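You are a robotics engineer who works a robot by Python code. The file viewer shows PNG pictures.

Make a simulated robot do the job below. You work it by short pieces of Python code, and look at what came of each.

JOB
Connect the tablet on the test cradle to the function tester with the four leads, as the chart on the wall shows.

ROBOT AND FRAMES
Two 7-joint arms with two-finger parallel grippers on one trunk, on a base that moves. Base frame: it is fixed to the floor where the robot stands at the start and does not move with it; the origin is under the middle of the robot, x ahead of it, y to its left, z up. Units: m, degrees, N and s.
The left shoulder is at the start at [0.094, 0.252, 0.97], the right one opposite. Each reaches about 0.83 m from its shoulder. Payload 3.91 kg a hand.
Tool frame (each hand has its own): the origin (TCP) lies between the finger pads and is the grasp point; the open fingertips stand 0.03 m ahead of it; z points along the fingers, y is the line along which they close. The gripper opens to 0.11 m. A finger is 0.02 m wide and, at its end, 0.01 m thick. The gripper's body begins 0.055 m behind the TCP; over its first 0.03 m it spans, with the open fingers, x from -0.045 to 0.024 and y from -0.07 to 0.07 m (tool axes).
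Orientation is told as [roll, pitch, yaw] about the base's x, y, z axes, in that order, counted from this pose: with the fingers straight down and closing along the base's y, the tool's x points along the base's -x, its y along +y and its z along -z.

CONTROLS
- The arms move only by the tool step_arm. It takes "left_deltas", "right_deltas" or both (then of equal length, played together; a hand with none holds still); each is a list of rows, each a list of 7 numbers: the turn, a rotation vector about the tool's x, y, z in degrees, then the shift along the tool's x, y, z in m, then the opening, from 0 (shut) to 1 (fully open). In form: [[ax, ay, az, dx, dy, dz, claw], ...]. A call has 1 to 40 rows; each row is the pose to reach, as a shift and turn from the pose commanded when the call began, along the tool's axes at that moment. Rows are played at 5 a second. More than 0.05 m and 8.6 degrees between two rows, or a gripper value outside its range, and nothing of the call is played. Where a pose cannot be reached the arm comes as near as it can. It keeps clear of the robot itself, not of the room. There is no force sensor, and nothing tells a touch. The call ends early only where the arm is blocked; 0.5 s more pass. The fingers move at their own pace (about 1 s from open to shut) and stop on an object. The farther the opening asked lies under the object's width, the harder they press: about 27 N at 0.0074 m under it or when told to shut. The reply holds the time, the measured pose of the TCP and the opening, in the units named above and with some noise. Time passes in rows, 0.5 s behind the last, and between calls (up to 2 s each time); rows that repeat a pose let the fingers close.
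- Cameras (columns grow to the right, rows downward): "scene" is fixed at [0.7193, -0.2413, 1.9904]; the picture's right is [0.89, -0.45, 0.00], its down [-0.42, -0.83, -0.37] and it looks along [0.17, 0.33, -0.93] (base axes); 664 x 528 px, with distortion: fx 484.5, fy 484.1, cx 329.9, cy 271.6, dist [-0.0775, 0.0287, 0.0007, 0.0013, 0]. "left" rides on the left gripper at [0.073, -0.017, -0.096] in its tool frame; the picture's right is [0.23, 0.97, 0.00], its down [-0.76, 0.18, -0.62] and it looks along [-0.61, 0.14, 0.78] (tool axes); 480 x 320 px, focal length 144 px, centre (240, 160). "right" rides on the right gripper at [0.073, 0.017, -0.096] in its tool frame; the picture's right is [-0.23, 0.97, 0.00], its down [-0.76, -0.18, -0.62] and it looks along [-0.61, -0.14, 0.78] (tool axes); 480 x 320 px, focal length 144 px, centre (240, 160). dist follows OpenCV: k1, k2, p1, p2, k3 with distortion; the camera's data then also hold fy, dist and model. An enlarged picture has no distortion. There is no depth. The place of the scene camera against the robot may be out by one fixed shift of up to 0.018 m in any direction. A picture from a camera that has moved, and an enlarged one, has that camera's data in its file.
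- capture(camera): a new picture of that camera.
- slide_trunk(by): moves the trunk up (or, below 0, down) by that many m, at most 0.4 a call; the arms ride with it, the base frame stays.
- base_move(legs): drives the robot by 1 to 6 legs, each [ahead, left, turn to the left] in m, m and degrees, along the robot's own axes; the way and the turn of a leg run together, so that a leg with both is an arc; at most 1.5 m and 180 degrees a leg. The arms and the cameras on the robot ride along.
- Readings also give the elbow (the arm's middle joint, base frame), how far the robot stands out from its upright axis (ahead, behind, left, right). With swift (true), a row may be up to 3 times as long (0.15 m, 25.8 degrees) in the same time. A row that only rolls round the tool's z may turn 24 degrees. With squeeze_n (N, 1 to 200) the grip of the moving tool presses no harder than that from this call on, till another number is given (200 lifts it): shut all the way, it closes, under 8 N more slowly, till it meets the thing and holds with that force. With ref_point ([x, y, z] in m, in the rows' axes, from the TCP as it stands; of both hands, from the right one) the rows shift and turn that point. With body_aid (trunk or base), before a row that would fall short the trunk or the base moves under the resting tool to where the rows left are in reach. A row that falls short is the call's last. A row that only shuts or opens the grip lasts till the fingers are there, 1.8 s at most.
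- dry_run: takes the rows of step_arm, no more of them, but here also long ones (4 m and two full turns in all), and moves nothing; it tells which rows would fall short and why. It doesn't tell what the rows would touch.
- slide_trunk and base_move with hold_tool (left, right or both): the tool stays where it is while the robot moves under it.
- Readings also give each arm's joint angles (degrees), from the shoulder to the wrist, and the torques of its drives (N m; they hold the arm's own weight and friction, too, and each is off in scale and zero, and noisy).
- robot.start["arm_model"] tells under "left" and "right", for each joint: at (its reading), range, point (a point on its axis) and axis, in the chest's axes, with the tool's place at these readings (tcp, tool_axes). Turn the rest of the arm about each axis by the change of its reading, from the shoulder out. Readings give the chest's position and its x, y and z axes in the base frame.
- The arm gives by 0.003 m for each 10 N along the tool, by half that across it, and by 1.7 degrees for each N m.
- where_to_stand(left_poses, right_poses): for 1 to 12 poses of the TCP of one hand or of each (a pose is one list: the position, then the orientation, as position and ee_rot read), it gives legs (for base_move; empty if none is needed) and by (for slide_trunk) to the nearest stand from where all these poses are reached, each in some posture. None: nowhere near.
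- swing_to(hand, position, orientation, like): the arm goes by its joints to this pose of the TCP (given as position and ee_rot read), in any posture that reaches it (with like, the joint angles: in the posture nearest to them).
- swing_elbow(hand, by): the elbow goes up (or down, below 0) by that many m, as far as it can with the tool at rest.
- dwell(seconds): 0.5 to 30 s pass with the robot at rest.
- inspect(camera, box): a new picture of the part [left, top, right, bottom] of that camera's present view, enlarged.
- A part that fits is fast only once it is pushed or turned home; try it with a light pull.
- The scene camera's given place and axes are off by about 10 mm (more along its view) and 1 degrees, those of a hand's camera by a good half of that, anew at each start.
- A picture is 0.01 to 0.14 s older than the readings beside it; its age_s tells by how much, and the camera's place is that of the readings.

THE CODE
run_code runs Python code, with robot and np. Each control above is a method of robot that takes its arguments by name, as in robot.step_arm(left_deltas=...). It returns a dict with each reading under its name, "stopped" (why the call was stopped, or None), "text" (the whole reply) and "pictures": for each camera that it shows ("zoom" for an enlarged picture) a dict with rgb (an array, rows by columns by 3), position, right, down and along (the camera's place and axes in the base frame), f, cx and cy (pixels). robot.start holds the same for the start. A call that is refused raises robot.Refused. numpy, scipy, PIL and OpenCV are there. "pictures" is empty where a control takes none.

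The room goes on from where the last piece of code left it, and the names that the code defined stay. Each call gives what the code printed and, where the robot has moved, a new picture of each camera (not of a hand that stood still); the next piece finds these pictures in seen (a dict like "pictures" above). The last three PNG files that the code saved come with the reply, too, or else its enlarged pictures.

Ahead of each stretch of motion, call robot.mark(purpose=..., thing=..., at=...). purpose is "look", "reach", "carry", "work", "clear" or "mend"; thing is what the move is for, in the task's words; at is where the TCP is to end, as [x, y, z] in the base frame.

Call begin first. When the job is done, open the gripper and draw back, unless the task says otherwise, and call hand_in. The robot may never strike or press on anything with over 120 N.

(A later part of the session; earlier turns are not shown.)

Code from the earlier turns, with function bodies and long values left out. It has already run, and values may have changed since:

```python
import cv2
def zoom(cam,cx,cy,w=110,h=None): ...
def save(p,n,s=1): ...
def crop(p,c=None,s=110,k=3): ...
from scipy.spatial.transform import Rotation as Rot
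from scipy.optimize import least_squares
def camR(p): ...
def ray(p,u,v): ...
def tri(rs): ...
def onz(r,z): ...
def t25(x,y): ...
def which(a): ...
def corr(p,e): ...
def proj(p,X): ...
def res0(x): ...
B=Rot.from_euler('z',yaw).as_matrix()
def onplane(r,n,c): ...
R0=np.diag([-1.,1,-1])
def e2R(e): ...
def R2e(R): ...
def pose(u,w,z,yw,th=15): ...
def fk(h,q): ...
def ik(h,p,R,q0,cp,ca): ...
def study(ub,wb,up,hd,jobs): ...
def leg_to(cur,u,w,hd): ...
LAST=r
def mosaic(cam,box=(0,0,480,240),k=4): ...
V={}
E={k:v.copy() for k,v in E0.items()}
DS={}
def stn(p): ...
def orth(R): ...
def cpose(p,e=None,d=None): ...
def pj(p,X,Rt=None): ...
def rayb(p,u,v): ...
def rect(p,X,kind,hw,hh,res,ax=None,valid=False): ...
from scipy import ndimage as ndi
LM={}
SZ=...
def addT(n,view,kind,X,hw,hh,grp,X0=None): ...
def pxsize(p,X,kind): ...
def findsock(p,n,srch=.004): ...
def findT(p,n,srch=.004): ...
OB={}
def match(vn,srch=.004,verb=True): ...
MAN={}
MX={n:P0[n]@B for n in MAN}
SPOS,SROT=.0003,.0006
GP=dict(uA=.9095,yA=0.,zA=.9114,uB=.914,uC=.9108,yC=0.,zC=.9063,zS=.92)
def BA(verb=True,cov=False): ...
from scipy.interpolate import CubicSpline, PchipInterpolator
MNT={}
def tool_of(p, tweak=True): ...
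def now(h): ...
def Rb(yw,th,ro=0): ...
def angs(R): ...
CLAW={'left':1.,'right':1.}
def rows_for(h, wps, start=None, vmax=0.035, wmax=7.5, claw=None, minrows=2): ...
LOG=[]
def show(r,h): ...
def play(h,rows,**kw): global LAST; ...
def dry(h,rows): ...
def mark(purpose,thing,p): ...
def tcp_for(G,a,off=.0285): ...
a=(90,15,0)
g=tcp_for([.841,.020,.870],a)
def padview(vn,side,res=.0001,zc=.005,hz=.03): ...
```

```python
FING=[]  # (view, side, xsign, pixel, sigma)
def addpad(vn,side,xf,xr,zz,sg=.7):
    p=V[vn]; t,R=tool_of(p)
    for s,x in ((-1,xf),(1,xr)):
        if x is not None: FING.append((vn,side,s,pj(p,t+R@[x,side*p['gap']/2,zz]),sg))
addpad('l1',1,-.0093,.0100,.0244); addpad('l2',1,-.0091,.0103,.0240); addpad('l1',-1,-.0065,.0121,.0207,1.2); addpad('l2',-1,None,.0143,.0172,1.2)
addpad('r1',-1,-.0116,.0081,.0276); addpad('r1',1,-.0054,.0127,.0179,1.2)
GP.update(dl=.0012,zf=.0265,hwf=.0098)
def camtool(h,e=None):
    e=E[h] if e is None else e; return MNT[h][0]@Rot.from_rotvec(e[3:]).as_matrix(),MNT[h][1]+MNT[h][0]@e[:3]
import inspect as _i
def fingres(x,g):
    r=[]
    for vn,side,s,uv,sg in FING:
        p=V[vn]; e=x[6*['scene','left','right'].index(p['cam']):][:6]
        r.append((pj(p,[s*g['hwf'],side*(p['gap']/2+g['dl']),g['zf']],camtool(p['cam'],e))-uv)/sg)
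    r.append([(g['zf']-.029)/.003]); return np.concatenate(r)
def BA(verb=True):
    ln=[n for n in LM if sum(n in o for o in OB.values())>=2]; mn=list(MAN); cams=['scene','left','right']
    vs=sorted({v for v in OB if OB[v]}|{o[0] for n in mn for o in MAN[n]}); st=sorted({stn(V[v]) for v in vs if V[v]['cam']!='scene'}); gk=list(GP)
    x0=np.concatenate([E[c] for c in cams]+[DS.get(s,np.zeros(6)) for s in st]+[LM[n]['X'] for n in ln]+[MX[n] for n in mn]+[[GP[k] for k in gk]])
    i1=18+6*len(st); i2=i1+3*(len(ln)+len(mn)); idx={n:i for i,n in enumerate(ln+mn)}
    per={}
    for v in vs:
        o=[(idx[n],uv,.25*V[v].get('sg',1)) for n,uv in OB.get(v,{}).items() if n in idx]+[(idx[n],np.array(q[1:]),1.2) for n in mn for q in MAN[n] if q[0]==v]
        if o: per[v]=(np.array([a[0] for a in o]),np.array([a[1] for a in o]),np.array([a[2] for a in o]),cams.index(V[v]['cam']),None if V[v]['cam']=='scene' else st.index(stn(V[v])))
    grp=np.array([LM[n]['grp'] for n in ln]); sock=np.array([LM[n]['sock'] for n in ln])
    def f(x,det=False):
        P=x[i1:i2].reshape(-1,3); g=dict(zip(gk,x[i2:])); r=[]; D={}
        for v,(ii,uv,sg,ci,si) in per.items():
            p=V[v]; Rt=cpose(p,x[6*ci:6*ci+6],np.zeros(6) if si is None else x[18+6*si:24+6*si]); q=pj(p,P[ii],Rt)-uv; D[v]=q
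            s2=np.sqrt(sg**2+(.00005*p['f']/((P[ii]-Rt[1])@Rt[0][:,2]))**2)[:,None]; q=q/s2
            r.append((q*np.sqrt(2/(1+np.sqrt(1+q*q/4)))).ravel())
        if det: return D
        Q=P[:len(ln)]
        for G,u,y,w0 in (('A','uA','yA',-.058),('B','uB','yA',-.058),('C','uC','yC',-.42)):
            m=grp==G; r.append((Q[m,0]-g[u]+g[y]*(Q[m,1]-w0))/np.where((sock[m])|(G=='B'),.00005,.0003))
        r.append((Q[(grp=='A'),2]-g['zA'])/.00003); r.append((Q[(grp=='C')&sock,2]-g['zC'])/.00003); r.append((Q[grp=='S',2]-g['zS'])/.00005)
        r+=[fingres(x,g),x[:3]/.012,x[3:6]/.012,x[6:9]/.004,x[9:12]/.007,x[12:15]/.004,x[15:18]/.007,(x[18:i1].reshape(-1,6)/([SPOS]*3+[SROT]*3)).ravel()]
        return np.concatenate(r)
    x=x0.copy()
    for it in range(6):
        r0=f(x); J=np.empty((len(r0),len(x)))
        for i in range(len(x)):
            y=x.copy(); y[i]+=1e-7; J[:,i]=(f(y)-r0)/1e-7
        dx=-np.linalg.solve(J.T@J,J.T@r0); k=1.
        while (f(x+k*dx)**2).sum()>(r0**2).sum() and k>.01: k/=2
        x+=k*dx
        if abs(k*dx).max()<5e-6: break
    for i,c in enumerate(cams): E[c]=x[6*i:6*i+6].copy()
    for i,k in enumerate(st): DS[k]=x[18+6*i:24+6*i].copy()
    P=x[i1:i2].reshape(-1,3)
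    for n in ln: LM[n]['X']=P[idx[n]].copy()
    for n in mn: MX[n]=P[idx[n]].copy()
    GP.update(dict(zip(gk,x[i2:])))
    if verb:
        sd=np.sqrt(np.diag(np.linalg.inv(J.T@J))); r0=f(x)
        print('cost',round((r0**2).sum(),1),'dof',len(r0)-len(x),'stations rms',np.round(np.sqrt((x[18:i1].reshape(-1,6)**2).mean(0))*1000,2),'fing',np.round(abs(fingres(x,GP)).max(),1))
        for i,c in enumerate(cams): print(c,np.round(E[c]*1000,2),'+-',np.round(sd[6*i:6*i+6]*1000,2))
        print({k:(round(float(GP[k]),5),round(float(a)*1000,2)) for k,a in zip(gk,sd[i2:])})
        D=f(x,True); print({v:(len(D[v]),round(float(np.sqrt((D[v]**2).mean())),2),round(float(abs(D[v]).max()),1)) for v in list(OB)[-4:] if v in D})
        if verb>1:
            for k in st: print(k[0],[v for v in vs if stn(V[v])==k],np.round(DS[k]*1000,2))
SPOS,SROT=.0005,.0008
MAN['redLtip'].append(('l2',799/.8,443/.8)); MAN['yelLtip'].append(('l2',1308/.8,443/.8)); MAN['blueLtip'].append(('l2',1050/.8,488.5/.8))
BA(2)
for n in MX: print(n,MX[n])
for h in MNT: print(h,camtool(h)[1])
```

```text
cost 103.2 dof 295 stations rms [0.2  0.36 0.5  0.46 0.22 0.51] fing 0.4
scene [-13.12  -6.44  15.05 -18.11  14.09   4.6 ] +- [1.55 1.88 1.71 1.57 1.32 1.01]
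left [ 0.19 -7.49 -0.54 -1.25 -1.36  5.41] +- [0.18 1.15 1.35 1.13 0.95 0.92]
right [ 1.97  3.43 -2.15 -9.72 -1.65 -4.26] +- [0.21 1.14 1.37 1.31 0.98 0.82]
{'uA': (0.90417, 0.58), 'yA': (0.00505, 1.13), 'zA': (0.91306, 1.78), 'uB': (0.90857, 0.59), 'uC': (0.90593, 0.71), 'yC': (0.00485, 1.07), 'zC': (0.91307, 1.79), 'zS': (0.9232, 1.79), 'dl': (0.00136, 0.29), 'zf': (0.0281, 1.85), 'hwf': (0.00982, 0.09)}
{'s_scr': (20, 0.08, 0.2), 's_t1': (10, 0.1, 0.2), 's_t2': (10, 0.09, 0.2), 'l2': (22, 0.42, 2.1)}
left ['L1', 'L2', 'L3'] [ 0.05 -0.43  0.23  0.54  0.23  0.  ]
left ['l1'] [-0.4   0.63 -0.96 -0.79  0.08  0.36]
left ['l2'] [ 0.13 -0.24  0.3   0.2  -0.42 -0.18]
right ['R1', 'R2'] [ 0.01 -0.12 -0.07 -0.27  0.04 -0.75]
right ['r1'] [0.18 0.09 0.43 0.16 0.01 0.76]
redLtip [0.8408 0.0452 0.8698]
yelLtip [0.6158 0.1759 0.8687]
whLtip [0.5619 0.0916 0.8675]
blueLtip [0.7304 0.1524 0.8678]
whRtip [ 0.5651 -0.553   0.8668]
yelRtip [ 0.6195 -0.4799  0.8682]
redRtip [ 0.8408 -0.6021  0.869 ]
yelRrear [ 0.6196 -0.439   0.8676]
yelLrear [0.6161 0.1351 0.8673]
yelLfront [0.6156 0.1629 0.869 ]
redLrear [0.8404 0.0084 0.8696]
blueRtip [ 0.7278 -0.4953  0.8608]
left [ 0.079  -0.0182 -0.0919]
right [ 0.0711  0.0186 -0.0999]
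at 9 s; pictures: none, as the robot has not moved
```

```python
def grasp_tcp(C,a,ztab,clr=.0008,zf=None):
    # C: point on the plug's axis to lie mid-pad; lowest finger corner clr above the bench
    R=Rb(*a); zf=zf or GP['zf']; z=ztab+clr-(R@[.0098,0,zf])[2]
    s=(C[2]-z)/R[2,2]; return np.asarray(C)-R[:,2]*s
a=(90,15,0); g=grasp_tcp([.8406,.021,.869],a,.863); print(g)
r=play('left',rows_for('left',[(g+[0,-.004,.028],a)],claw=(.3,0,.9)))
V['l3']=mosaic('left'); V['l3']['gap']=r['left_finger_gap']; match('l3'); BA(2); save(V['l3'],'a.png',.8)
```

```text
[0.8406 0.0144 0.8935]
t 11.0 stopped None gap 0.0329 q [-43.4, 139.4, 41.3, 86.0, 99.4, -68.9, 131.0] tau [18.78, 3.21, 5.86, -3.17, -0.24, -0.15, -0.06] chest [0.4166, -0.1908, 1.174]
 cam-derived [0.8404 0.0101 0.9201] [90.0958 14.9023 -0.1435]  reading [0.8408 0.0091 0.9204]
l3 ['POWER', 'DATA', 'lab0', 'lab1', 'lab2', 'lab3', 'bar1', 'bar2', 'txt0']
cost 123.8 dof 313 stations rms [0.19 0.57 0.53 0.55 0.36 0.5 ] fing 0.4
scene [-13.04  -6.84  14.97 -18.4   14.32   4.3 ] +- [1.42 1.74 1.55 1.41 1.21 0.98]
left [ 0.23 -7.56  0.03 -1.22 -1.63  5.2 ] +- [0.17 1.09 1.14 0.92 0.9  0.89]
right [ 1.97  3.3  -1.57 -9.72 -1.76 -4.59] +- [0.21 1.07 1.18 1.19 0.96 0.81]
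{'uA': (0.90473, 0.38), 'yA': (0.00535, 1.1), 'zA': (0.912, 1.58), 'uB': (0.90914, 0.38), 'uC': (0.90659, 0.56), 'yC': (0.00517, 1.06), 'zC': (0.91208, 1.59), 'zS': (0.92215, 1.58), 'dl': (0.00117, 0.23), 'zf': (0.02816, 1.76), 'hwf': (0.00979, 0.08)}
{'s_t1': (10, 0.1, 0.2), 's_t2': (10, 0.09, 0.2), 'l2': (22, 0.43, 2.1), 'l3': (9, 0.29, 0.5)}
left ['L1', 'L2', 'L3'] [ 0.28 -0.67  0.27  0.84  0.49 -0.09]
left ['l1'] [-0.31  0.51 -0.65 -0.7   0.32  0.28]
left ['l2'] [-0.12 -0.64  0.62  0.4  -0.21 -0.19]
left ['l3'] [ 0.16  0.87 -0.69 -0.64 -0.63  0.15]
right ['R1', 'R2'] [-0.03 -0.21 -0.08 -0.22  0.09 -0.85]
right ['r1'] [ 0.09  0.16  0.55  0.11 -0.08  0.8 ]
at 11 s; pictures: scene, left, a.png
```

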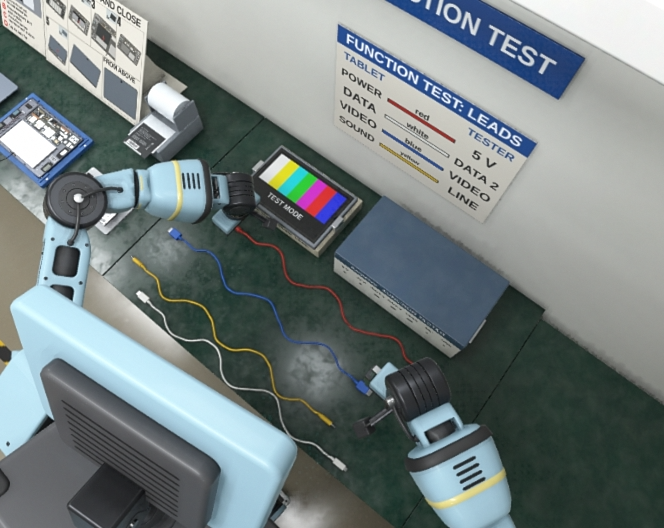

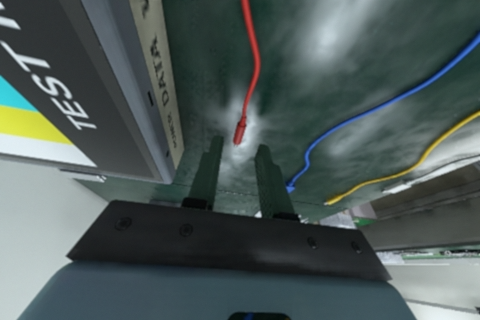

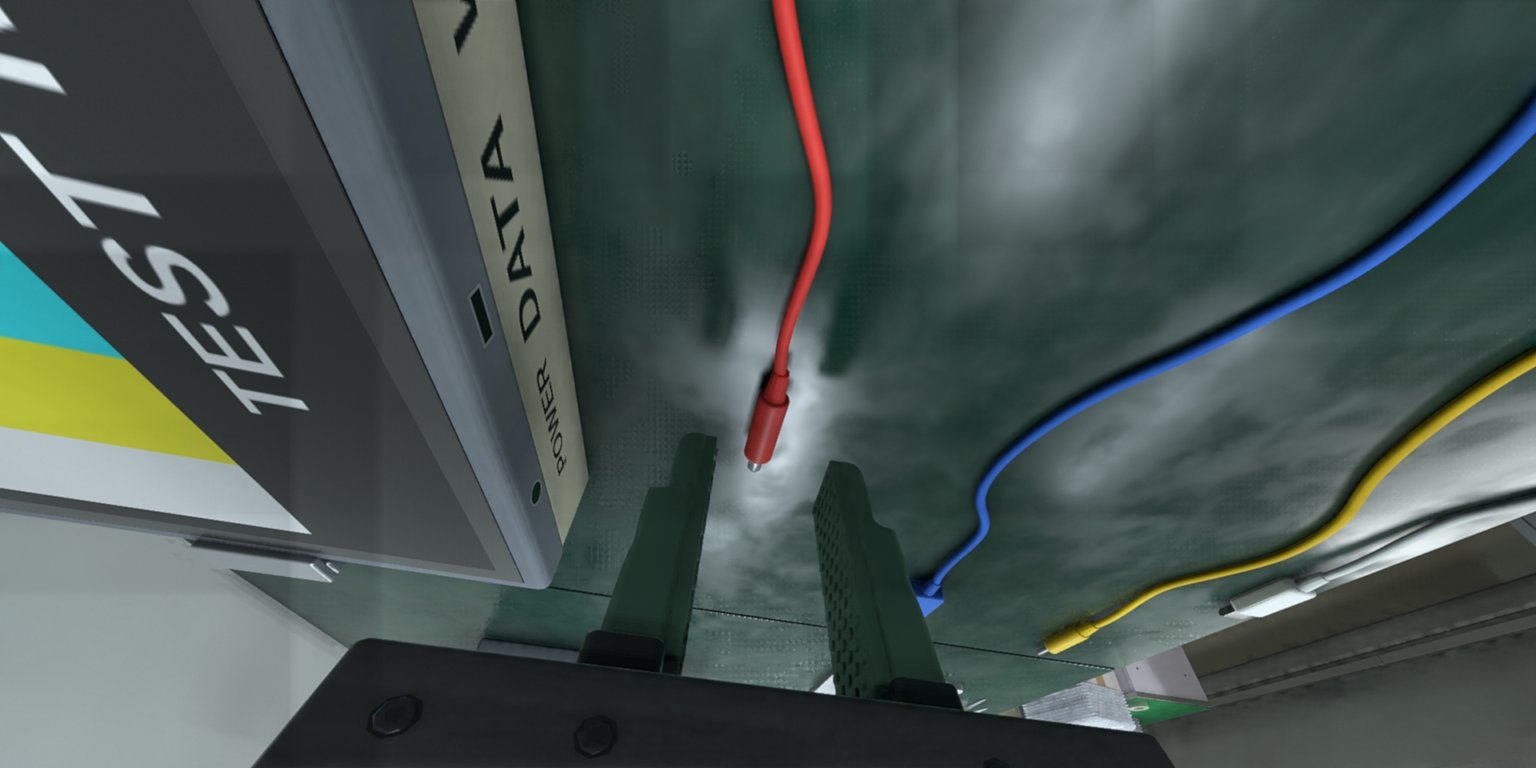

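```python
from scipy.spatial import ConvexHull
TH=np.linspace(0,2*np.pi,32,endpoint=False)
def ring(s,r): return np.c_[np.full(32,s),r*np.cos(TH),r*np.sin(TH)]
def rct(s,w,h): return np.array([[s,a*w/2,b*h/2] for a in(-1,1) for b in(-1,1)])
DIRS=np.array([[np.sin(b),np.cos(b)*np.cos(a_),np.cos(b)*np.sin(a_)] for b in np.radians([0,30,60,90]) for a_ in np.radians([0,30,60,90]) if b<1.5 or a_==0])
def rbox(s0,s1,w,h,r):
    c=np.array([(s0+s1)/2,0,0]); hs=np.array([(s1-s0)/2,w/2,h/2])-r
    return np.vstack([c+(hs+r*DIRS)*[i,j,k] for i in(-1,1) for j in(-1,1) for k in(-1,1)])
def parts(S):
    if S['round']:
        body=np.vstack([ring(0,S['w']/2),ring(-S['Lb'],S['w']/2)])
        pin=np.vstack([ring(0,S['pw']/2),ring(S['Lp']-S['ch'],S['pw']/2),ring(S['Lp'],S['tw']/2)])
    else:
        body=rbox(-S['Lb'],0,S['w'],S['h'],S['r'])
        pin=np.vstack([rct(0,S['pw'],S['ph']),rct(S['Lp']-S['ch'],S['pw'],S['ph']),rct(S['Lp'],S['tw'],S['th'])])
    return [body,pin,np.vstack([ring(-S['Lb'],S['s0']/2),ring(-S['Lb']-S['Ls'],S['s1']/2)])]
CH={'red':[1,-1,0],'blue':[-1,0,1],'yel':[.5,.5,-1],'wh':[.5,0,.5]}
def PR(a): return Rot.from_euler('ZYX',[a[0],-a[1],a[2]],degrees=True).as_matrix()   # yaw, nose-up pitch, roll
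def fingerhulls(p):
    if 'gap' not in p: return []
    out=[]; Rt=camtool(p['cam'])
    for sd in(-1,1):
        P=np.array([[x,sd*(p['gap']/2+y),z] for x in(-.0102,.0102) for y,z in((-.0002,GP['zf']+.0003),(.0105,GP['zf']+.0003),(-.0002,-.05),(.02,-.05))])
        q=pj(p,P,Rt); out.append(q[ConvexHull(q).vertices].astype(np.float32))
    return out
def inside(poly,q,m): return np.array([cv2.pointPolygonTest(poly,(float(x),float(y)),True)>-m for x,y in q])
def edges(p,S,t,R,srch,Rt=None,use=(0,1,2)):
    Ps=parts(S); Rt=Rt or cpose(p); Q=[pj(p,t+P@R.T,Rt) for P in Ps]; Hs=[ConvexHull(q).vertices for q in Q]; polys=[q[h].astype(np.float32) for q,h in zip(Q,Hs)]
    ppm=p['f']/((t-Rt[1])@Rt[0][:,2])/1000; behind=((Rt[1]-t)@R)[0]<0; out=[]; fh=fingerhulls(p); H,W=p['rgb'].shape[:2]
    for k in use:
        q,h=Q[k],Hs[k]; ch=np.array(CH[S['col']] if k!=1 else [.5,0,.5],np.float32); c=q[h].mean(0); sm=[]; acc=0
        for i,j in zip(h,np.roll(h,-1)):
            d=q[j]-q[i]; L=np.linalg.norm(d)
            if L<1e-6: continue
            n=np.array([d[1],-d[0]])/L; n=n if n@(q[i]-c)>0 else -n
            while acc<L: sm.append((i,j,acc/L,n,q[i]+d*acc/L)); acc+=2.
            acc-=L
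        pts=np.array([s[4] for s in sm]); ok=(pts[:,0]>8)&(pts[:,0]<W-8)&(pts[:,1]>8)&(pts[:,1]<H-8)
        for m in range(3):
            if m!=k and not(k==0 and m==1 and behind and S['col']!='wh'): ok&=~inside(polys[m],pts,2.)
        for poly in fh: ok&=~inside(poly,pts,2.)
        for s,o in zip(sm,ok):
            if not o: continue
            ts=np.arange(-srch-2,srch+2.01,.25); n=s[3]; tg=np.array([-n[1],n[0]]); pr=0
            for e in(-.8,0,.8):
                uv=(s[4]+tg*e+ts[:,None]*n-.5).astype(np.float32); pr=pr+cv2.remap(p['rgb'],uv[None,:,0].copy(),uv[None,:,1].copy(),cv2.INTER_CUBIC)[0].astype(np.float32)@ch/3
            g=-ndi.gaussian_filter1d(pr,2.5,order=1)*4; g=g[8:-8]; b=g.argmax()
            if b in(0,len(g)-1) or g[b]<(7 if k==1 else 6): continue
            off=ts[8:-8][b]+.25*(g[b-1]-g[b+1])/(2*(g[b-1]-2*g[b]+g[b+1])-1e-9)
            out.append((k,s[0],s[1],s[2],n,s[4]+n*off))
    return out
def fitplug(views,S,ps,freeP=(0,1,2,3,4),freeS=(),srch=(5,3,2,2),prior=None,frame=None,use=(0,1,2),verb=True):
    # ps=[x,y,z,yaw,pitch,roll] of the body's front face; frame(p)->camera pose in the plug's reference frame
    ps=np.array(ps,float); S=dict(S); S0=dict(S); frame=frame or (lambda p:cpose(p)); sc=np.array([1,1,1,1000,1000,1000.]); fp=list(freeP)
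    for sr in srch:
        ED={v:edges(V[v],S,ps[:3],PR(ps[3:]),sr,frame(V[v]),use) for v in views}; ED={v:[np.array(a) for a in zip(*e)] for v,e in ED.items() if len(e)>3}
        def un(x):
            q=ps.copy(); q[fp]=x[:len(fp)]*sc[fp]; T=dict(S); T.update(zip(freeS,x[len(fp):])); return q,T
        def f(x,det=False):
            q,T=un(x); Ps=parts(T); off=np.cumsum([0]+[len(P) for P in Ps]); A=q[:3]+np.vstack(Ps)@PR(q[3:]).T; r={}
            for v,(k,i,j,fr,n,uv) in ED.items():
                U=pj(V[v],A,frame(V[v])); r[v]=(((U[off[k]+i]*(1-fr[:,None])+U[off[k]+j]*fr[:,None])-uv)*n).sum(1)
            if det: return r
            e=np.concatenate(list(r.values()))/.5; e=np.sign(e)*np.sqrt(np.log1p(e*e))*.5
            return np.r_[e,[(T[k]-S0[k])/.001 for k in freeS],prior(q) if prior else []]
        s=least_squares(f,np.r_[ps[fp]/sc[fp],[S[k] for k in freeS]],x_scale=.001); D=f(s.x,True); ps,S=un(s.x)
    if verb:
        sd=np.sqrt(np.diag(np.linalg.pinv(s.jac.T@s.jac)))*1000
        print('pose',ps,'sd',np.round(sd[:len(fp)],2),{k:round(S[k]*1000,2) for k in freeS},{v:(len(d),round(float(np.median(abs(d))),2)) for v,d in D.items()})
    return ps,S
def overlay(v,S,ps,frame=None,half=.032,size=500,extra=None,ctr=-.008):
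    p=V[v]; Rt=(frame or cpose)(p); R=PR(ps[3:]); t=np.array(ps[:3]); c=pj(p,t+R[:,0]*ctr,Rt); k=size/2/(half*p['f']/((t-Rt[1])@Rt[0][:,2]))
    M=np.array([[k,0,size/2-k*(c[0]-.5)-.5],[0,k,size/2-k*(c[1]-.5)-.5]]); im=cv2.warpAffine(p['rgb'],M,(size,size),flags=cv2.INTER_CUBIC)
    for P in parts(S):
        q=(pj(p,t+P@R.T,Rt)-c)*k+size/2-.5; cv2.polylines(im,[np.round(q[ConvexHull(q).vertices]*16).astype(np.int32)],True,(0,255,255),1,cv2.LINE_AA,4)
    for P in (extra or []):
        q=(pj(p,P)-c)*k+size/2-.5; cv2.polylines(im,[np.round(q*16).astype(np.int32)],True,(255,0,255),1,cv2.LINE_AA,4)
    cv2.putText(im,v,(5,18),0,.6,(255,255,255),1); return im
def grid(ims,n=3):
    ims=list(ims)+[np.zeros_like(ims[0])]*((-len(ims))%n); return np.vstack([np.hstack(ims[i:i+n]) for i in range(0,len(ims),n)])
V['l3z']=zoom('left',240,132,80); V['l3z'].update(cam='left',gap=V['l3']['gap'])
SH={'red':dict(round=1,col='red',w=.011,Lb=.028,pw=.0055,Lp=.009,ch=.0015,tw=.0035,s0=.0075,s1=.0055,Ls=.010)}
vs=['redL','L2','R1','l1','l2','l3z']
PL={}
PL['redL'],SH['red']=fitplug(vs,SH['red'],[.841,.036,.868,90,0,0],freeS=('w','Lb','pw','Lp','s0','s1','Ls','tw'),srch=(6,4,3,2,2))
save(grid([overlay(v,SH['red'],PL['redL']) for v in vs]),'a.png')
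```

```text
pose [ 0.8415  0.0364  0.8676 90.0695 -0.0838  0.    ] sd [0.03 0.09 0.1  0.08 0.26] {'w': np.float64(10.72), 'Lb': np.float64(27.21), 'pw': np.float64(3.65), 'Lp': np.float64(8.84), 's0': np.float64(7.57), 's1': np.float64(5.25), 'Ls': np.float64(10.63), 'tw': np.float64(3.75)} {'redL': (111, 0.09), 'L2': (55, 0.49), 'R1': (96, 0.38), 'l1': (87, 0.18), 'l2': (105, 0.38), 'l3z': (203, 0.18)}
at 11 s; pictures: a.png
```

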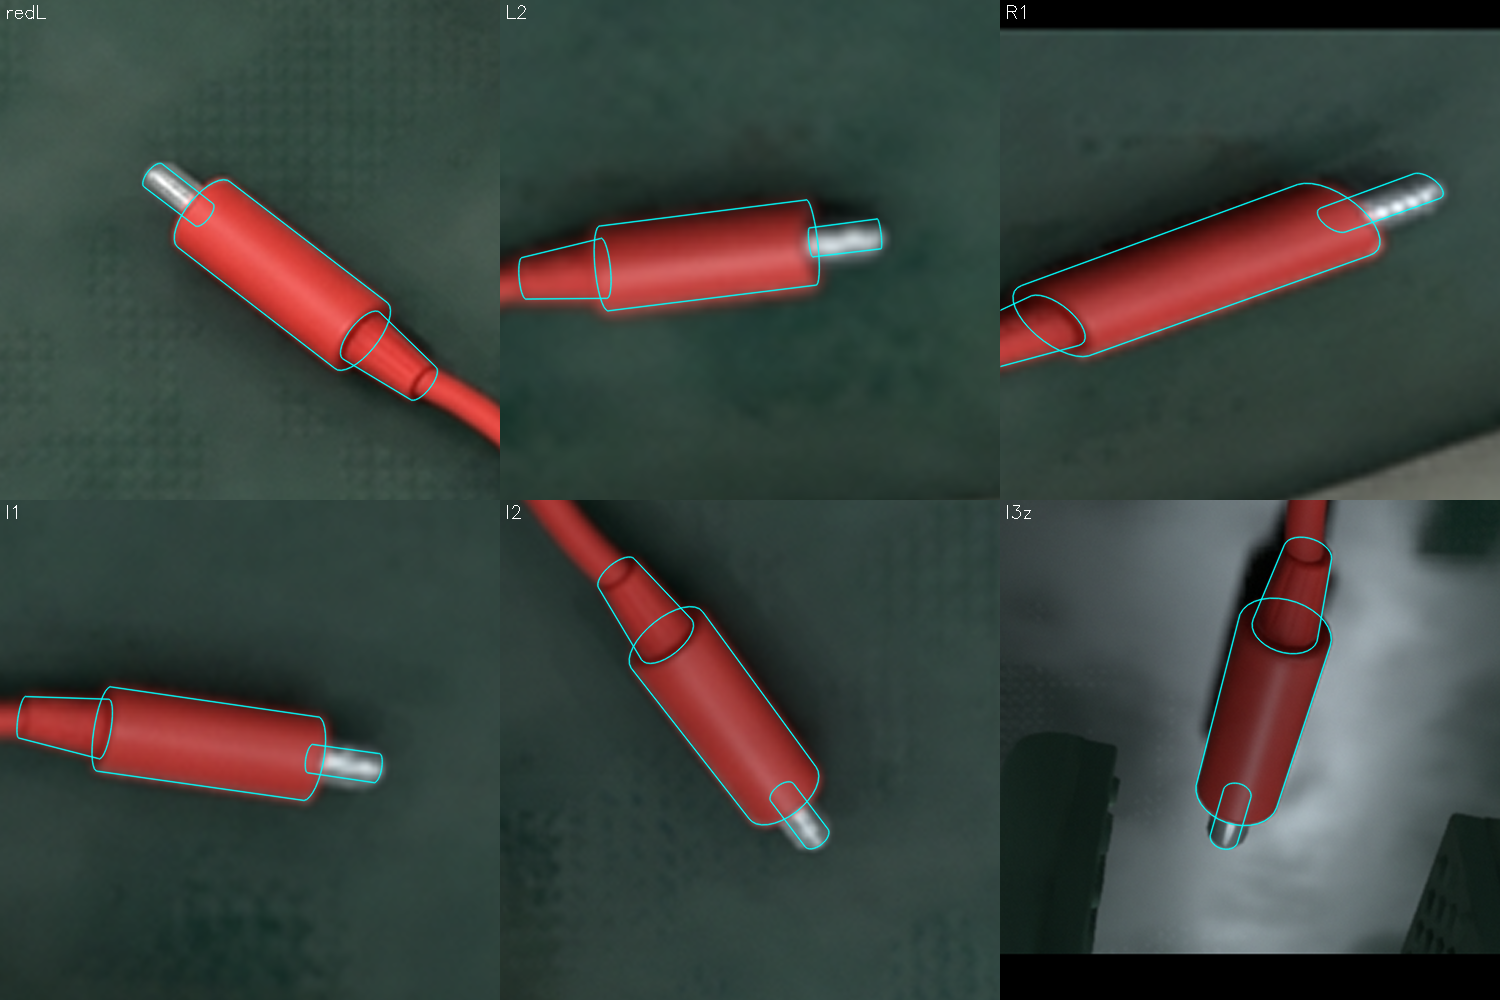

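```python
SH['red'].update(pw=.0055,Lp=.009,tw=.0035,w=.0108)
ZT=PL['redL'][2]-.0055
a=(90,15,0); C=PL['redL'][:3]-PR(PL['redL'][3:])[:,0]*.015; g=grasp_tcp(C,a,ZT); print(g)
r=play('left',rows_for('left',[(g,a)],start=tool_of(V['l3']),vmax=.012))
def snap(h,vn,box=(0,0,480,200),k=4,zc=None):
    V[vn]=mosaic(h,box,k); V[vn]['gap']=LAST[h+'_finger_gap']; match(vn)
    if zc is not None: V[vn+'z']=zoom(h,*zc,80); V[vn+'z'].update(cam=h,gap=V[vn]['gap'])
snap('left','l4',zc=(240,152)); BA(2)
t,R=tool_of(V['l4']); print(t,angs(R))
PL['redL'],_=fitplug(['redL','R1','l1','l2','l3z'],SH['red'],PL['redL'],use=(0,2))
save(grid([overlay('l4z',SH['red'],PL['redL'],size=700),overlay('l3z',SH['red'],PL['redL'],size=700)],2),'a.png')
```

```text
[0.8416 0.0147 0.8926]
t 12.3 stopped None gap 0.0329 q [-46.9, 140.2, 40.5, 83.9, 98.4, -66.2, 130.8] tau [19.56, 2.55, 5.93, -3.64, -0.23, -0.17, -0.11] chest [0.4167, -0.1909, 1.174]
 cam-derived [0.8422 0.0152 0.8917] [89.8591 15.3397  0.2036]  reading [0.8419 0.0143 0.8913]
l4 ['POWER', 'DATA', 'lab0', 'lab2', 'lab3', 'bar1']
cost 156.3 dof 325 stations rms [0.29 0.56 0.54 0.51 0.5  0.55] fing 0.4
scene [-12.64  -7.05  15.28 -18.61  14.21   4.43] +- [1.38 1.7  1.47 1.36 1.17 0.97]
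left [ 0.2  -7.7   0.68 -0.92 -1.43  5.19] +- [0.17 1.06 1.07 0.83 0.88 0.86]
right [ 1.99  3.11 -0.98 -9.6  -1.87 -4.58] +- [0.2  1.04 1.12 1.15 0.94 0.8 ]
{'uA': (0.90515, 0.31), 'yA': (0.00522, 1.1), 'zA': (0.91122, 1.5), 'uB': (0.90955, 0.32), 'uC': (0.90697, 0.52), 'yC': (0.0051, 1.06), 'zC': (0.91129, 1.52), 'zS': (0.92135, 1.5), 'dl': (0.00102, 0.22), 'zf': (0.0284, 1.72), 'hwf': (0.00976, 0.08)}
{'s_t2': (10, 0.09, 0.2), 'l2': (22, 0.43, 2.2), 'l3': (9, 0.1, 0.2), 'l4': (6, 0.94, 2.4)}
left ['L1', 'L2', 'L3'] [ 0.37 -0.67  0.23  0.86  0.5  -0.05]
left ['l1'] [-0.31  0.55 -0.59 -0.74  0.17  0.35]
left ['l2'] [-0.35 -0.86  0.59  0.37 -0.35  0.02]
left ['l4'] [ 0.47  0.61  0.3  -0.02  0.62 -0.61]
left ['l3'] [-0.14  0.49 -0.91 -0.56 -0.95  0.43]
right ['R1', 'R2'] [ 0.01 -0.24 -0.12 -0.21  0.12 -0.87]
right ['r1'] [ 0.04  0.21  0.61  0.09 -0.12  0.82]
[0.8415 0.0157 0.892 ] [89.9084 15.3398  0.1965]
pose [ 0.8419  0.0366  0.8666 90.0169 -0.1892  0.    ] sd [0.03 0.07 0.08 0.08 0.22] {} {'redL': (99, 0.1), 'R1': (90, 0.46), 'l1': (78, 0.13), 'l2': (99, 0.24), 'l3z': (201, 0.2)}
at 12 s; pictures: scene, left, a.png
```

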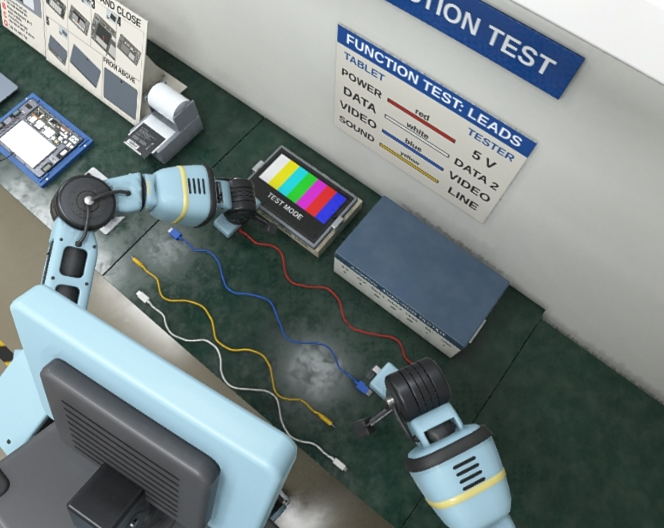

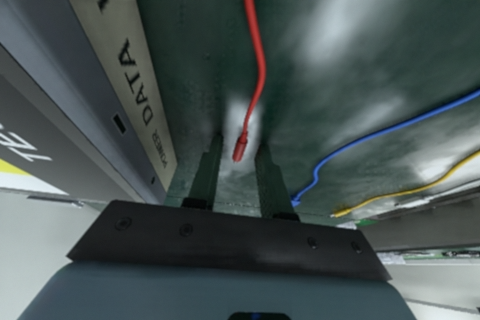

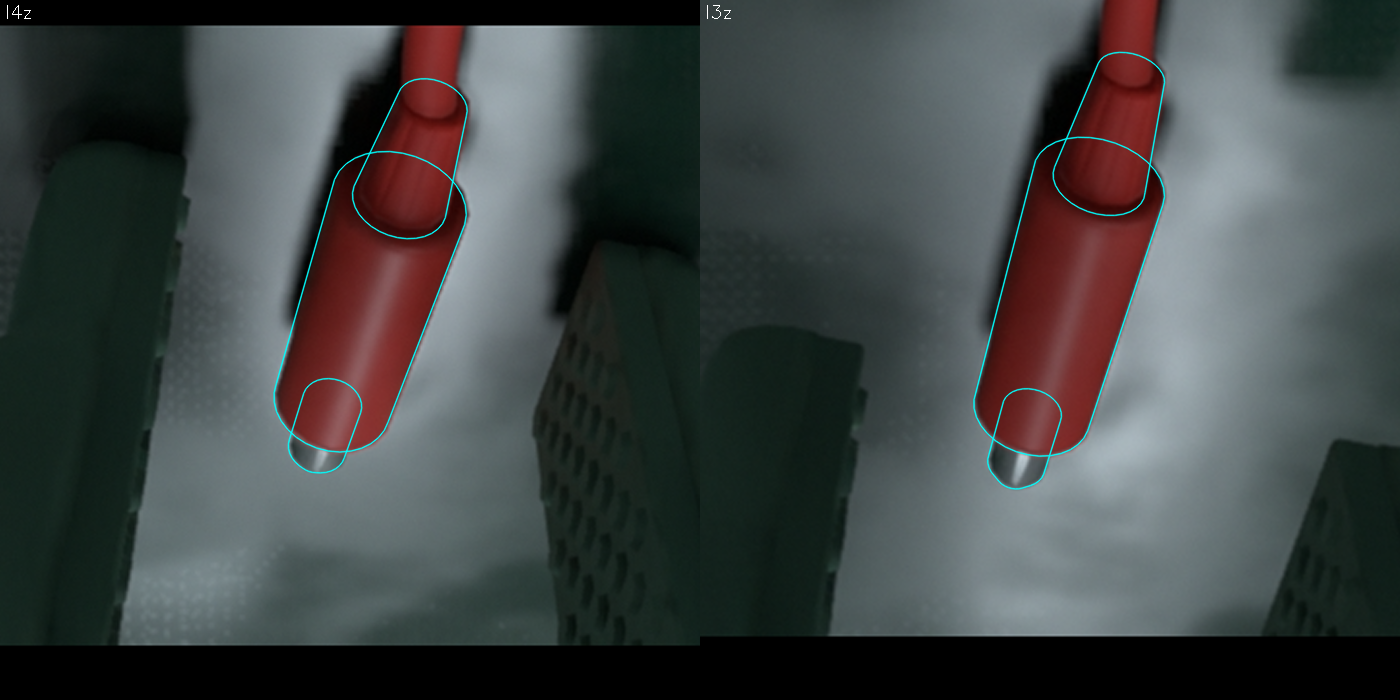

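```python
def intool(ps,t,R):
    Rp=R.T@PR(ps[3:]); return R.T@(ps[:3]-t),Rp
# reference frame for held plugs: tool frame turned so that a level plug has zero angles at tilt 15
RT=Rb(0,15,0)
def held(p):
    R,t=camtool(p['cam']); return RT@R,RT@t
def ps_of(t,R):
    a=Rot.from_matrix(R).as_euler('ZYX',degrees=True); return np.r_[t,a[0],-a[1],a[2]]
t,R=tool_of(V['l4']); a_,b_=intool(PL['redL'],t,R); H0=ps_of(RT@a_,RT@b_); print('before',H0)
H0b,_=fitplug(['l4z'],SH['red'],H0,freeP=(0,1,3),frame=held,use=(0,2))
r=play('left',[[0,0,0,0,0,0,0.]])
V['l5z']=zoom('left',240,152,80); V['l5z'].update(cam='left',gap=r['left_finger_gap'])
H=H0b.copy(); H[1]=0; H[3]=0
save(grid([overlay('l5z',SH['red'],H,held,size=700),cv2.resize(V['l5z']['rgb'][:,80:400],(700,700),interpolation=cv2.INTER_CUBIC)],2),'a.png')
```

```text
before [ 0.0208 -0.0005 -0.0254  0.1079 -0.5294 -0.1959]
pose [ 0.0208 -0.0003 -0.0254  0.2718 -0.5294 -0.1959] sd [0.05 0.03 0.08] {} {'l4z': (217, 0.23)}
t 13.1 stopped None gap 0.0098 q [-46.9, 140.2, 40.5, 83.9, 98.4, -66.2, 130.8] tau [19.35, 2.35, 5.62, -3.26, -0.22, -0.24, -0.07] chest [0.4168, -0.1909, 1.174]
 cam-derived [0.8421 0.0151 0.8916] [89.8471 15.3446  0.1969]  reading [0.842  0.0143 0.8913]
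at 13 s; pictures: scene, left, a.png
```

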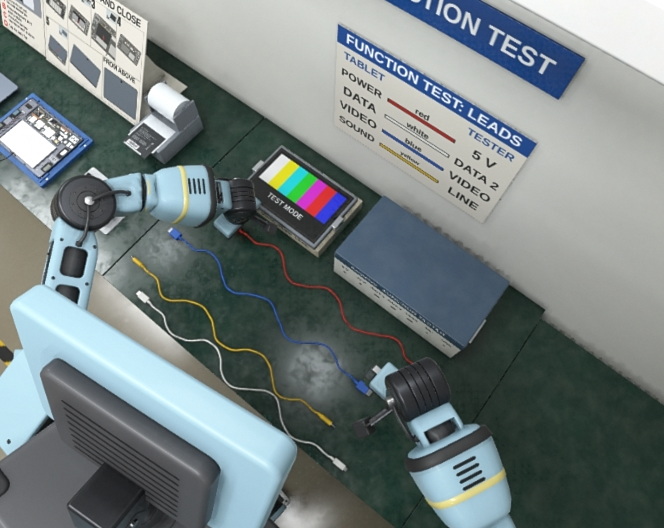

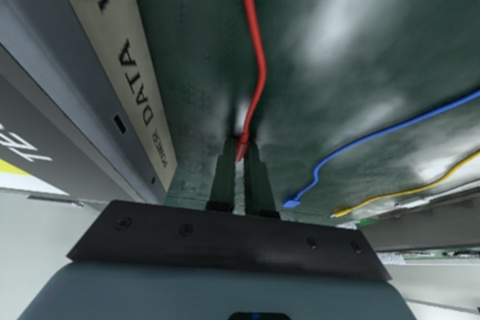

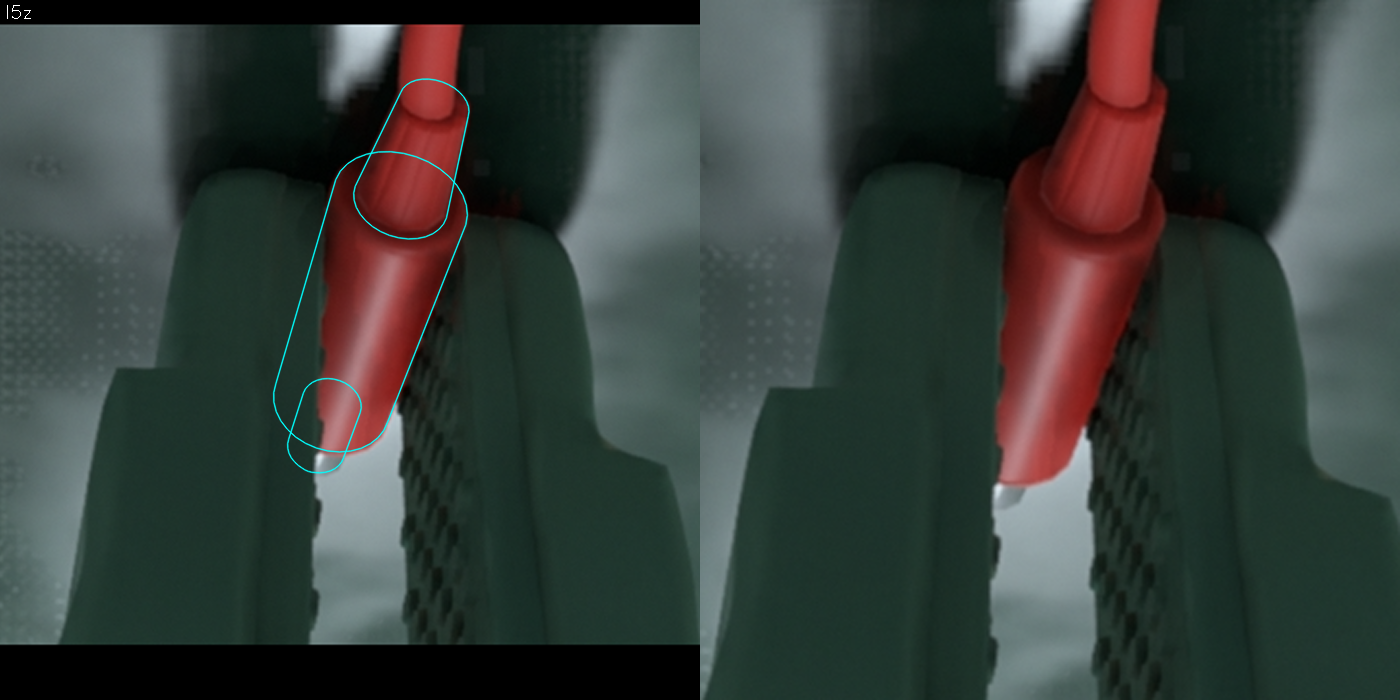

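```python
def heldfit(vs,S,H,sx=.0004,sz=.00015,sp=3.,use=(0,2),sy=.0005,syaw=.5,gripback=.015,srch=(5,3,2,2)):
    c0=H[:3]-PR(H[3:])[:,0]*gripback
    def pr(q):
        c=q[:3]-PR(q[3:])[:,0]*gripback; return np.r_[(c-c0)/[sx,sy,sz],(q[3]-H[3])/syaw,(q[4]-H[4])/sp]
    return fitplug(vs,S,H,frame=held,prior=pr,use=use,srch=srch)[0]
HP=heldfit(['l5z'],SH['red'],H)
def sock(n):
    y=GP['yA'] if LM[n]['grp']=='A' else GP['yC']; return LM[n]['X'],np.degrees(y)
def tool_for(n,H,S,gap,flat=False):
    # tool pose that puts the plug's tip gap before socket n, square to the face
    X,yw=sock(n); Rp=PR([yw,0,0 if flat else H[5]]); Rh=PR(H[3:]); Rframe=Rp@Rh.T
    front=X-Rp[:,0]*(gap+S['Lp']); return front-Rframe@H[:3],angs(Rframe@RT)
g,a=tool_for('POWER',HP,SH['red'],.008); print(g,a)
t,R=tool_of(V['l4']); p0,Rn=now('left')
mark('carry','red lead to the tablet POWER socket',tool_for('POWER',HP,SH['red'],-.009)[0])
r=play('left',rows_for('left',[(t+[.002,0,.022],(78,15,0)),(g,a)],start=(t,R)))
snap('left','l6',zc=(240,152)); BA(2); save(V['l6'],'a.png',.8)
```

```text
pose [ 0.0208 -0.0001 -0.025  -0.1563  0.9803 -0.1959] sd [0.16 0.09 0.13 0.18 0.36] {} {'l5z': (75, 0.22)}
[0.8673 0.0229 0.9366] [ 0.4552 14.0197  0.0027]
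t 16.2 stopped None gap 0.0098 q [-42.8, 127.4, 46.7, 88.9, 97.0, -54.8, 35.9] tau [17.01, 3.59, 7.03, -2.77, -0.11, 0.15, -0.05] chest [0.4166, -0.1909, 1.1741]
 cam-derived [0.8682 0.0215 0.9381] [ 0.5787 14.2716 -0.4184]  reading [0.8686 0.0227 0.9389]
l6 ['DATA', 'VIDEO', 'SOUND', 'lab2', 'lab3', 'lab4', 'lab5', 'lab6', 'lab7', 'bar2', 'bar3', 'bar4', 'bar5', 'bar6', 'bar7', 'txt0', 'txt1', 'txt2', 'txt3']
cost 135.6 dof 363 stations rms [0.4  0.52 0.54 0.47 0.55 0.58] fing 0.5
scene [-12.44  -7.38  15.28 -19.01  14.08   4.94] +- [1.32 1.59 1.37 1.27 1.11 0.9 ]
left [ 0.22 -7.39  0.35 -0.72 -1.54  5.85] +- [0.16 0.99 0.94 0.74 0.82 0.77]
right [ 2.03  3.44 -1.32 -9.39 -2.19 -4.35] +- [0.2  0.97 1.   1.09 0.91 0.78]
{'uA': (0.90501, 0.3), 'yA': (0.00496, 1.02), 'zA': (0.91168, 1.36), 'uB': (0.90939, 0.3), 'uC': (0.90668, 0.49), 'yC': (0.00468, 1.0), 'zC': (0.91177, 1.37), 'zS': (0.92181, 1.36), 'dl': (0.00101, 0.22), 'zf': (0.02792, 1.61), 'hwf': (0.00976, 0.08)}
{'l2': (22, 0.43, 2.2), 'l3': (9, 0.12, 0.3), 'l4': (6, 0.13, 0.2), 'l6': (19, 0.1, 0.3)}
left ['L1', 'L2', 'L3'] [ 0.2  -0.59  0.29  0.79  0.36 -0.16]
left ['l1'] [-0.55  0.5  -0.59 -0.65  0.01  0.07]
left ['l6'] [ 0.7   0.33  0.15 -0.15  0.64  0.72]
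left ['l2'] [-0.44 -0.94  0.47  0.48 -0.6  -0.1 ]
left ['l4'] [ 0.48  0.56  0.39 -0.05  0.69 -0.72]
left ['l3'] [-0.01  0.42 -1.08 -0.6  -1.    0.48]
right ['R1', 'R2'] [ 0.06 -0.24 -0.11 -0.25  0.09 -0.83]
right ['r1'] [-0.03  0.08  0.57  0.19 -0.11  0.84]
at 16 s; pictures: scene, left, a.png
```

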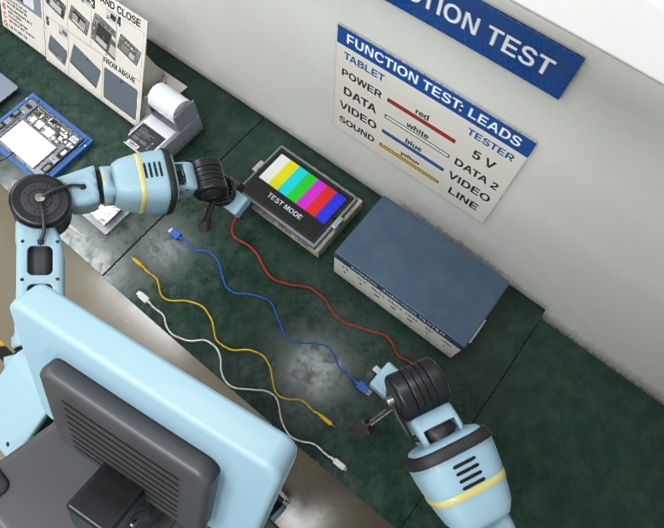

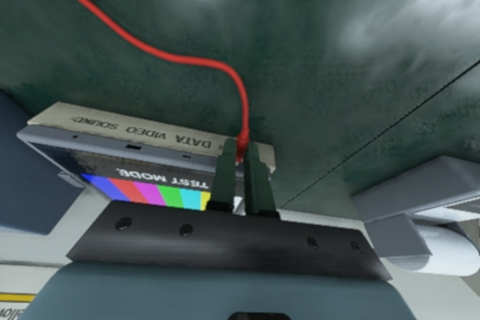

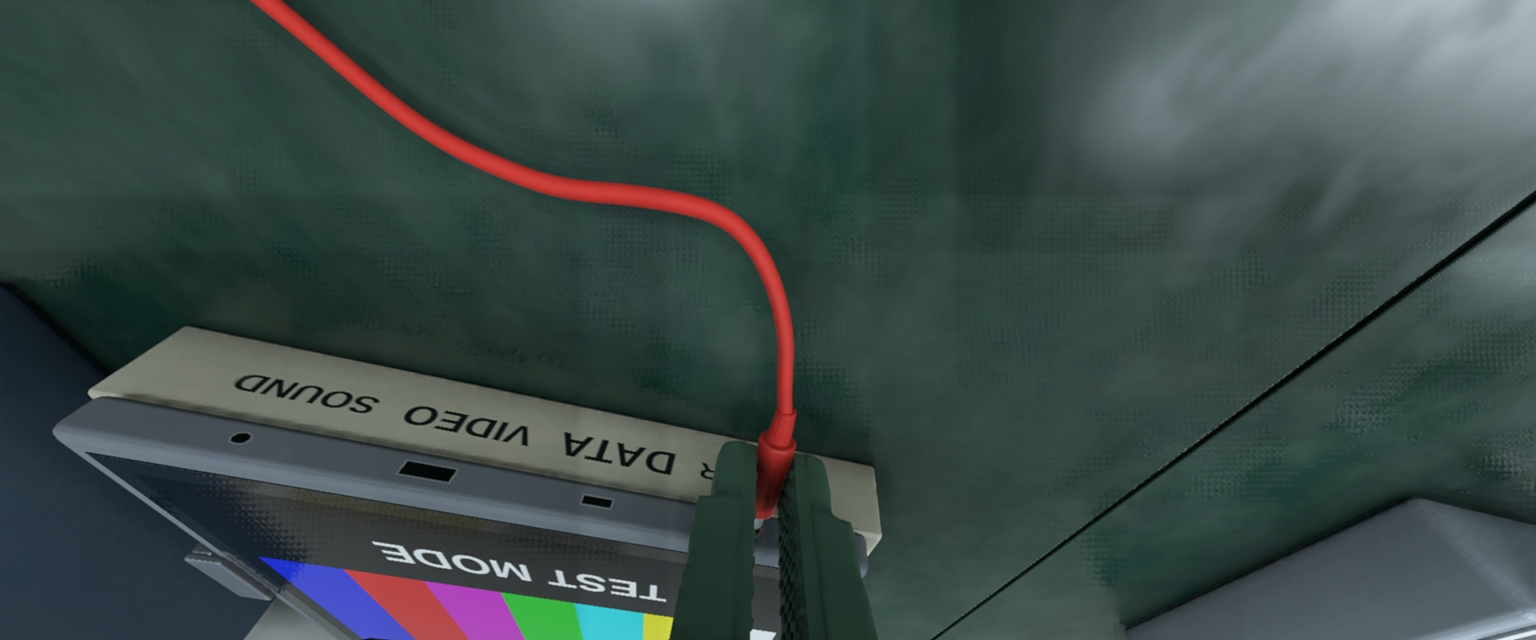

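```python
def sockpoly(n):
    w,h,c=SZ[n]; X=LM[n]['X']
    return X+(ring(0,w/2000) if c else rct(0,w/1000,h/1000)[[0,1,3,2]])
def world(vn,H):
    t,R=tool_of(V[vn]); F=R@RT.T; return ps_of(t+F@H[:3],F@PR(H[3:]))
def report(vn,n,H,S):
    ps=world(vn,H); X,yw=sock(n); tip=ps[:3]+PR(ps[3:])[:,0]*S['Lp']
    print('tip - socket (mm; along, left, up)',np.round((tip-X)@PR([yw,0,0])*1000,2),'yaw/pitch/roll',np.round(ps[3:]-[yw,0,0],2)); return ps
def raw(vn,X,half=.02,size=700):
    p=V[vn]; Rt=cpose(p); c=pj(p,X); k=size/2/(half*p['f']/((X-Rt[1])@Rt[0][:,2]))
    return cv2.warpAffine(p['rgb'],np.array([[k,0,size/2-k*(c[0]-.5)-.5],[0,k,size/2-k*(c[1]-.5)-.5]]),(size,size),flags=cv2.INTER_CUBIC)
def look(vn,n,H,S,fn='a.png'):
    ps=report(vn,n,H,S)
    save(np.hstack([overlay(vn,S,ps,half=.024,size=700,extra=[sockpoly(n)]),raw(vn,ps[:3]-PR(ps[3:])[:,0]*.008,.024)]),fn); return ps
HP2=heldfit(['l6z'],SH['red'],H)
ps=look('l6z','POWER',HP2,SH['red'])
V['s1']=zoom('scene',250,205,110); V['s1']['cam']='scene'
V['rr']=zoom('right',440,130,80); V['rr']['cam']='right'
save(np.hstack([overlay('s1',SH['red'],ps,size=700,half=.05,extra=[sockpoly('POWER')]),overlay('rr',SH['red'],ps,size=700,half=.1,extra=[sockpoly('POWER')])]),'b.png')
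```

```text
pose [ 0.0203  0.     -0.0241  0.6306  4.7702 -0.1959] sd [0.2  0.13 0.18 0.24 0.61] {} {'l6z': (52, 0.25)}
tip - socket (mm; along, left, up) [-7.34 -0.12  2.74] yaw/pitch/roll [ 0.99  4.02 -0.54]
at 16 s; pictures: a.png, b.png
```

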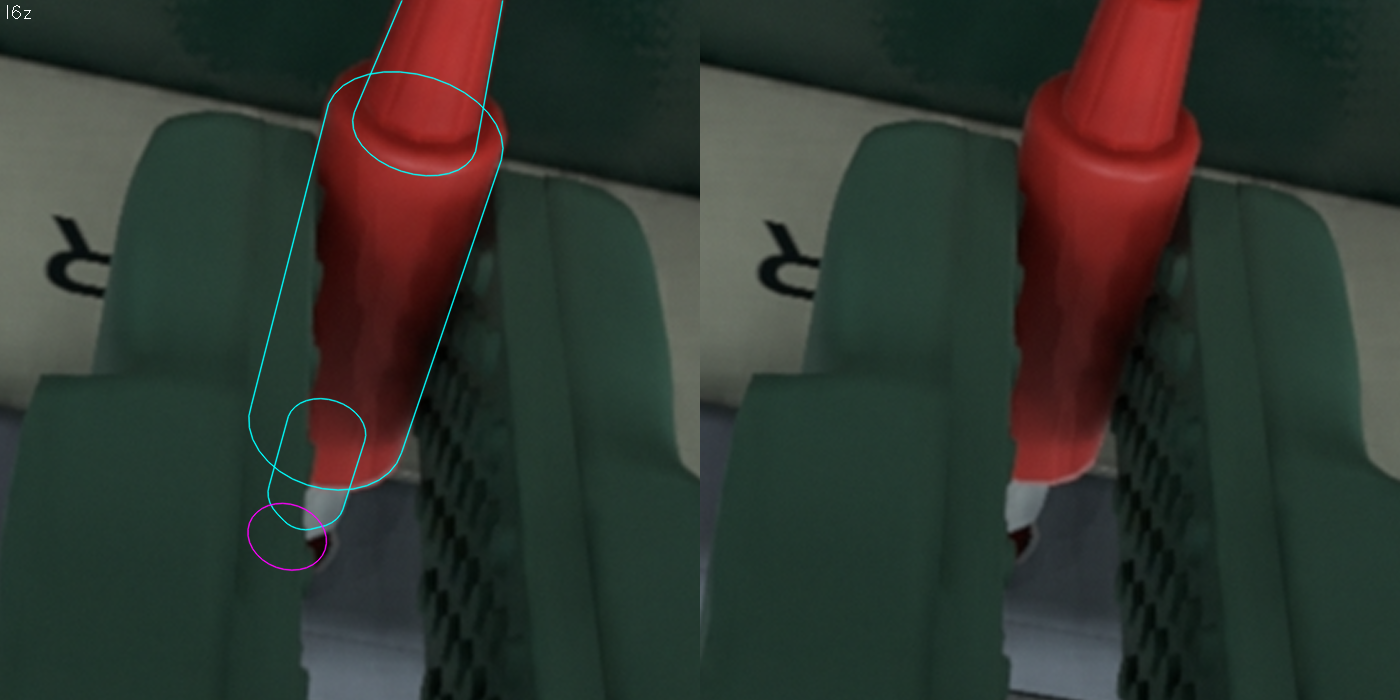

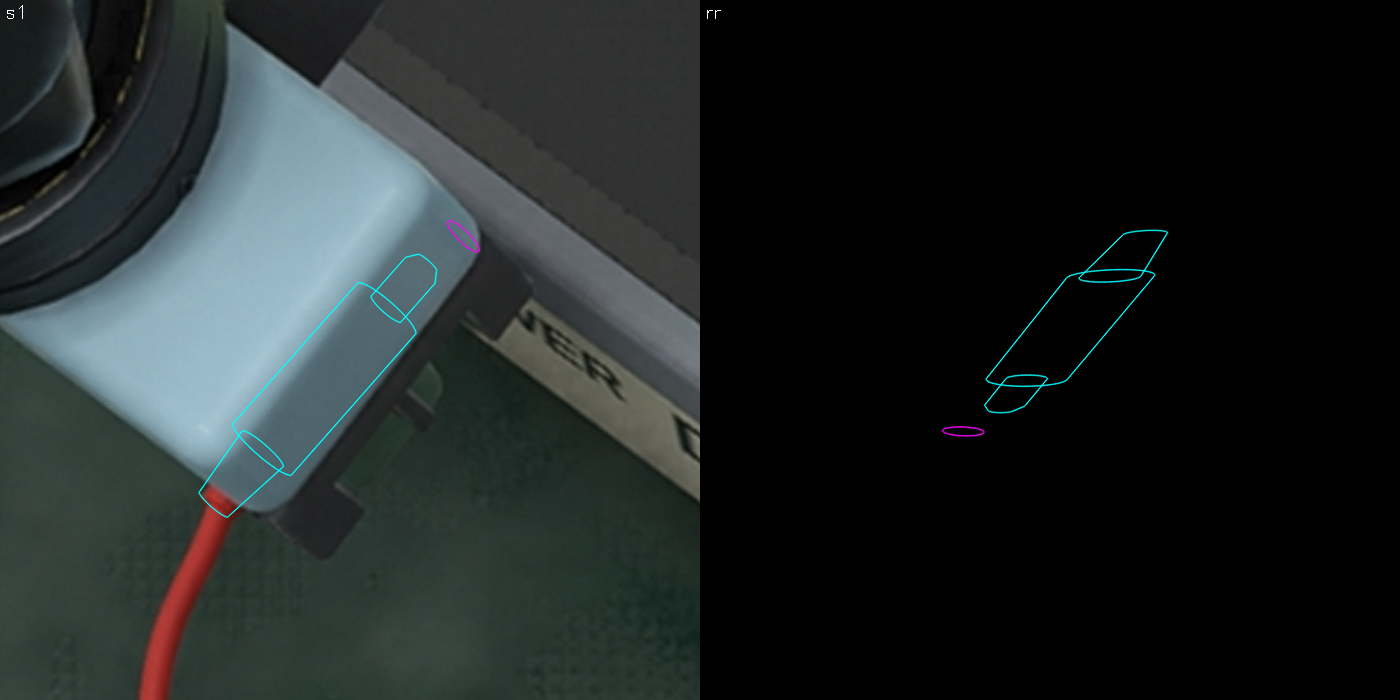

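```python
def pitched(H,dp,gb=.015):
    c=H[:3]-PR(H[3:])[:,0]*gb; q=H.copy(); q[4]+=dp; q[:3]=c+PR(q[3:])[:,0]*gb; return q
out=[]
for dp in (8,12,16):
    out.append(heldfit(['l6z'],SH['red'],pitched(H,dp),sp=10,sx=.001,sz=.0007,srch=(8,5,3,2,2)))
    print('centre',out[-1][:3]-PR(out[-1][3:])[:,0]*.015, 'was',H[:3]-PR(H[3:])[:,0]*.015)
save(grid([overlay('l6z',SH['red'],q,held,size=700,half=.028,ctr=-.014) for q in out[1:]],2),'a.png')
save(np.hstack([V['l5z']['rgb'][:,140:340],V['l6z']['rgb'][:,140:340]]),'b.png',3.5)
```

```text
pose [ 0.0198 -0.0001 -0.0235  0.2537  8.4192 -0.1959] sd [0.38 0.11 0.26 0.2  0.61] {} {'l6z': (94, 0.16)}
centre [ 0.0049 -0.0001 -0.0256] was [ 0.0058  0.     -0.0253]
pose [ 0.0198 -0.0001 -0.0235  0.2509  8.4294 -0.1959] sd [0.38 0.11 0.26 0.2  0.61] {} {'l6z': (93, 0.16)}
centre [ 0.0049 -0.0001 -0.0257] was [ 0.0058  0.     -0.0253]
pose [ 0.0198 -0.0001 -0.0235  0.2454  8.4705 -0.1959] sd [0.38 0.11 0.26 0.2  0.61] {} {'l6z': (94, 0.15)}
centre [ 0.0049 -0.0001 -0.0257] was [ 0.0058  0.     -0.0253]
at 16 s; pictures: a.png, b.png
```

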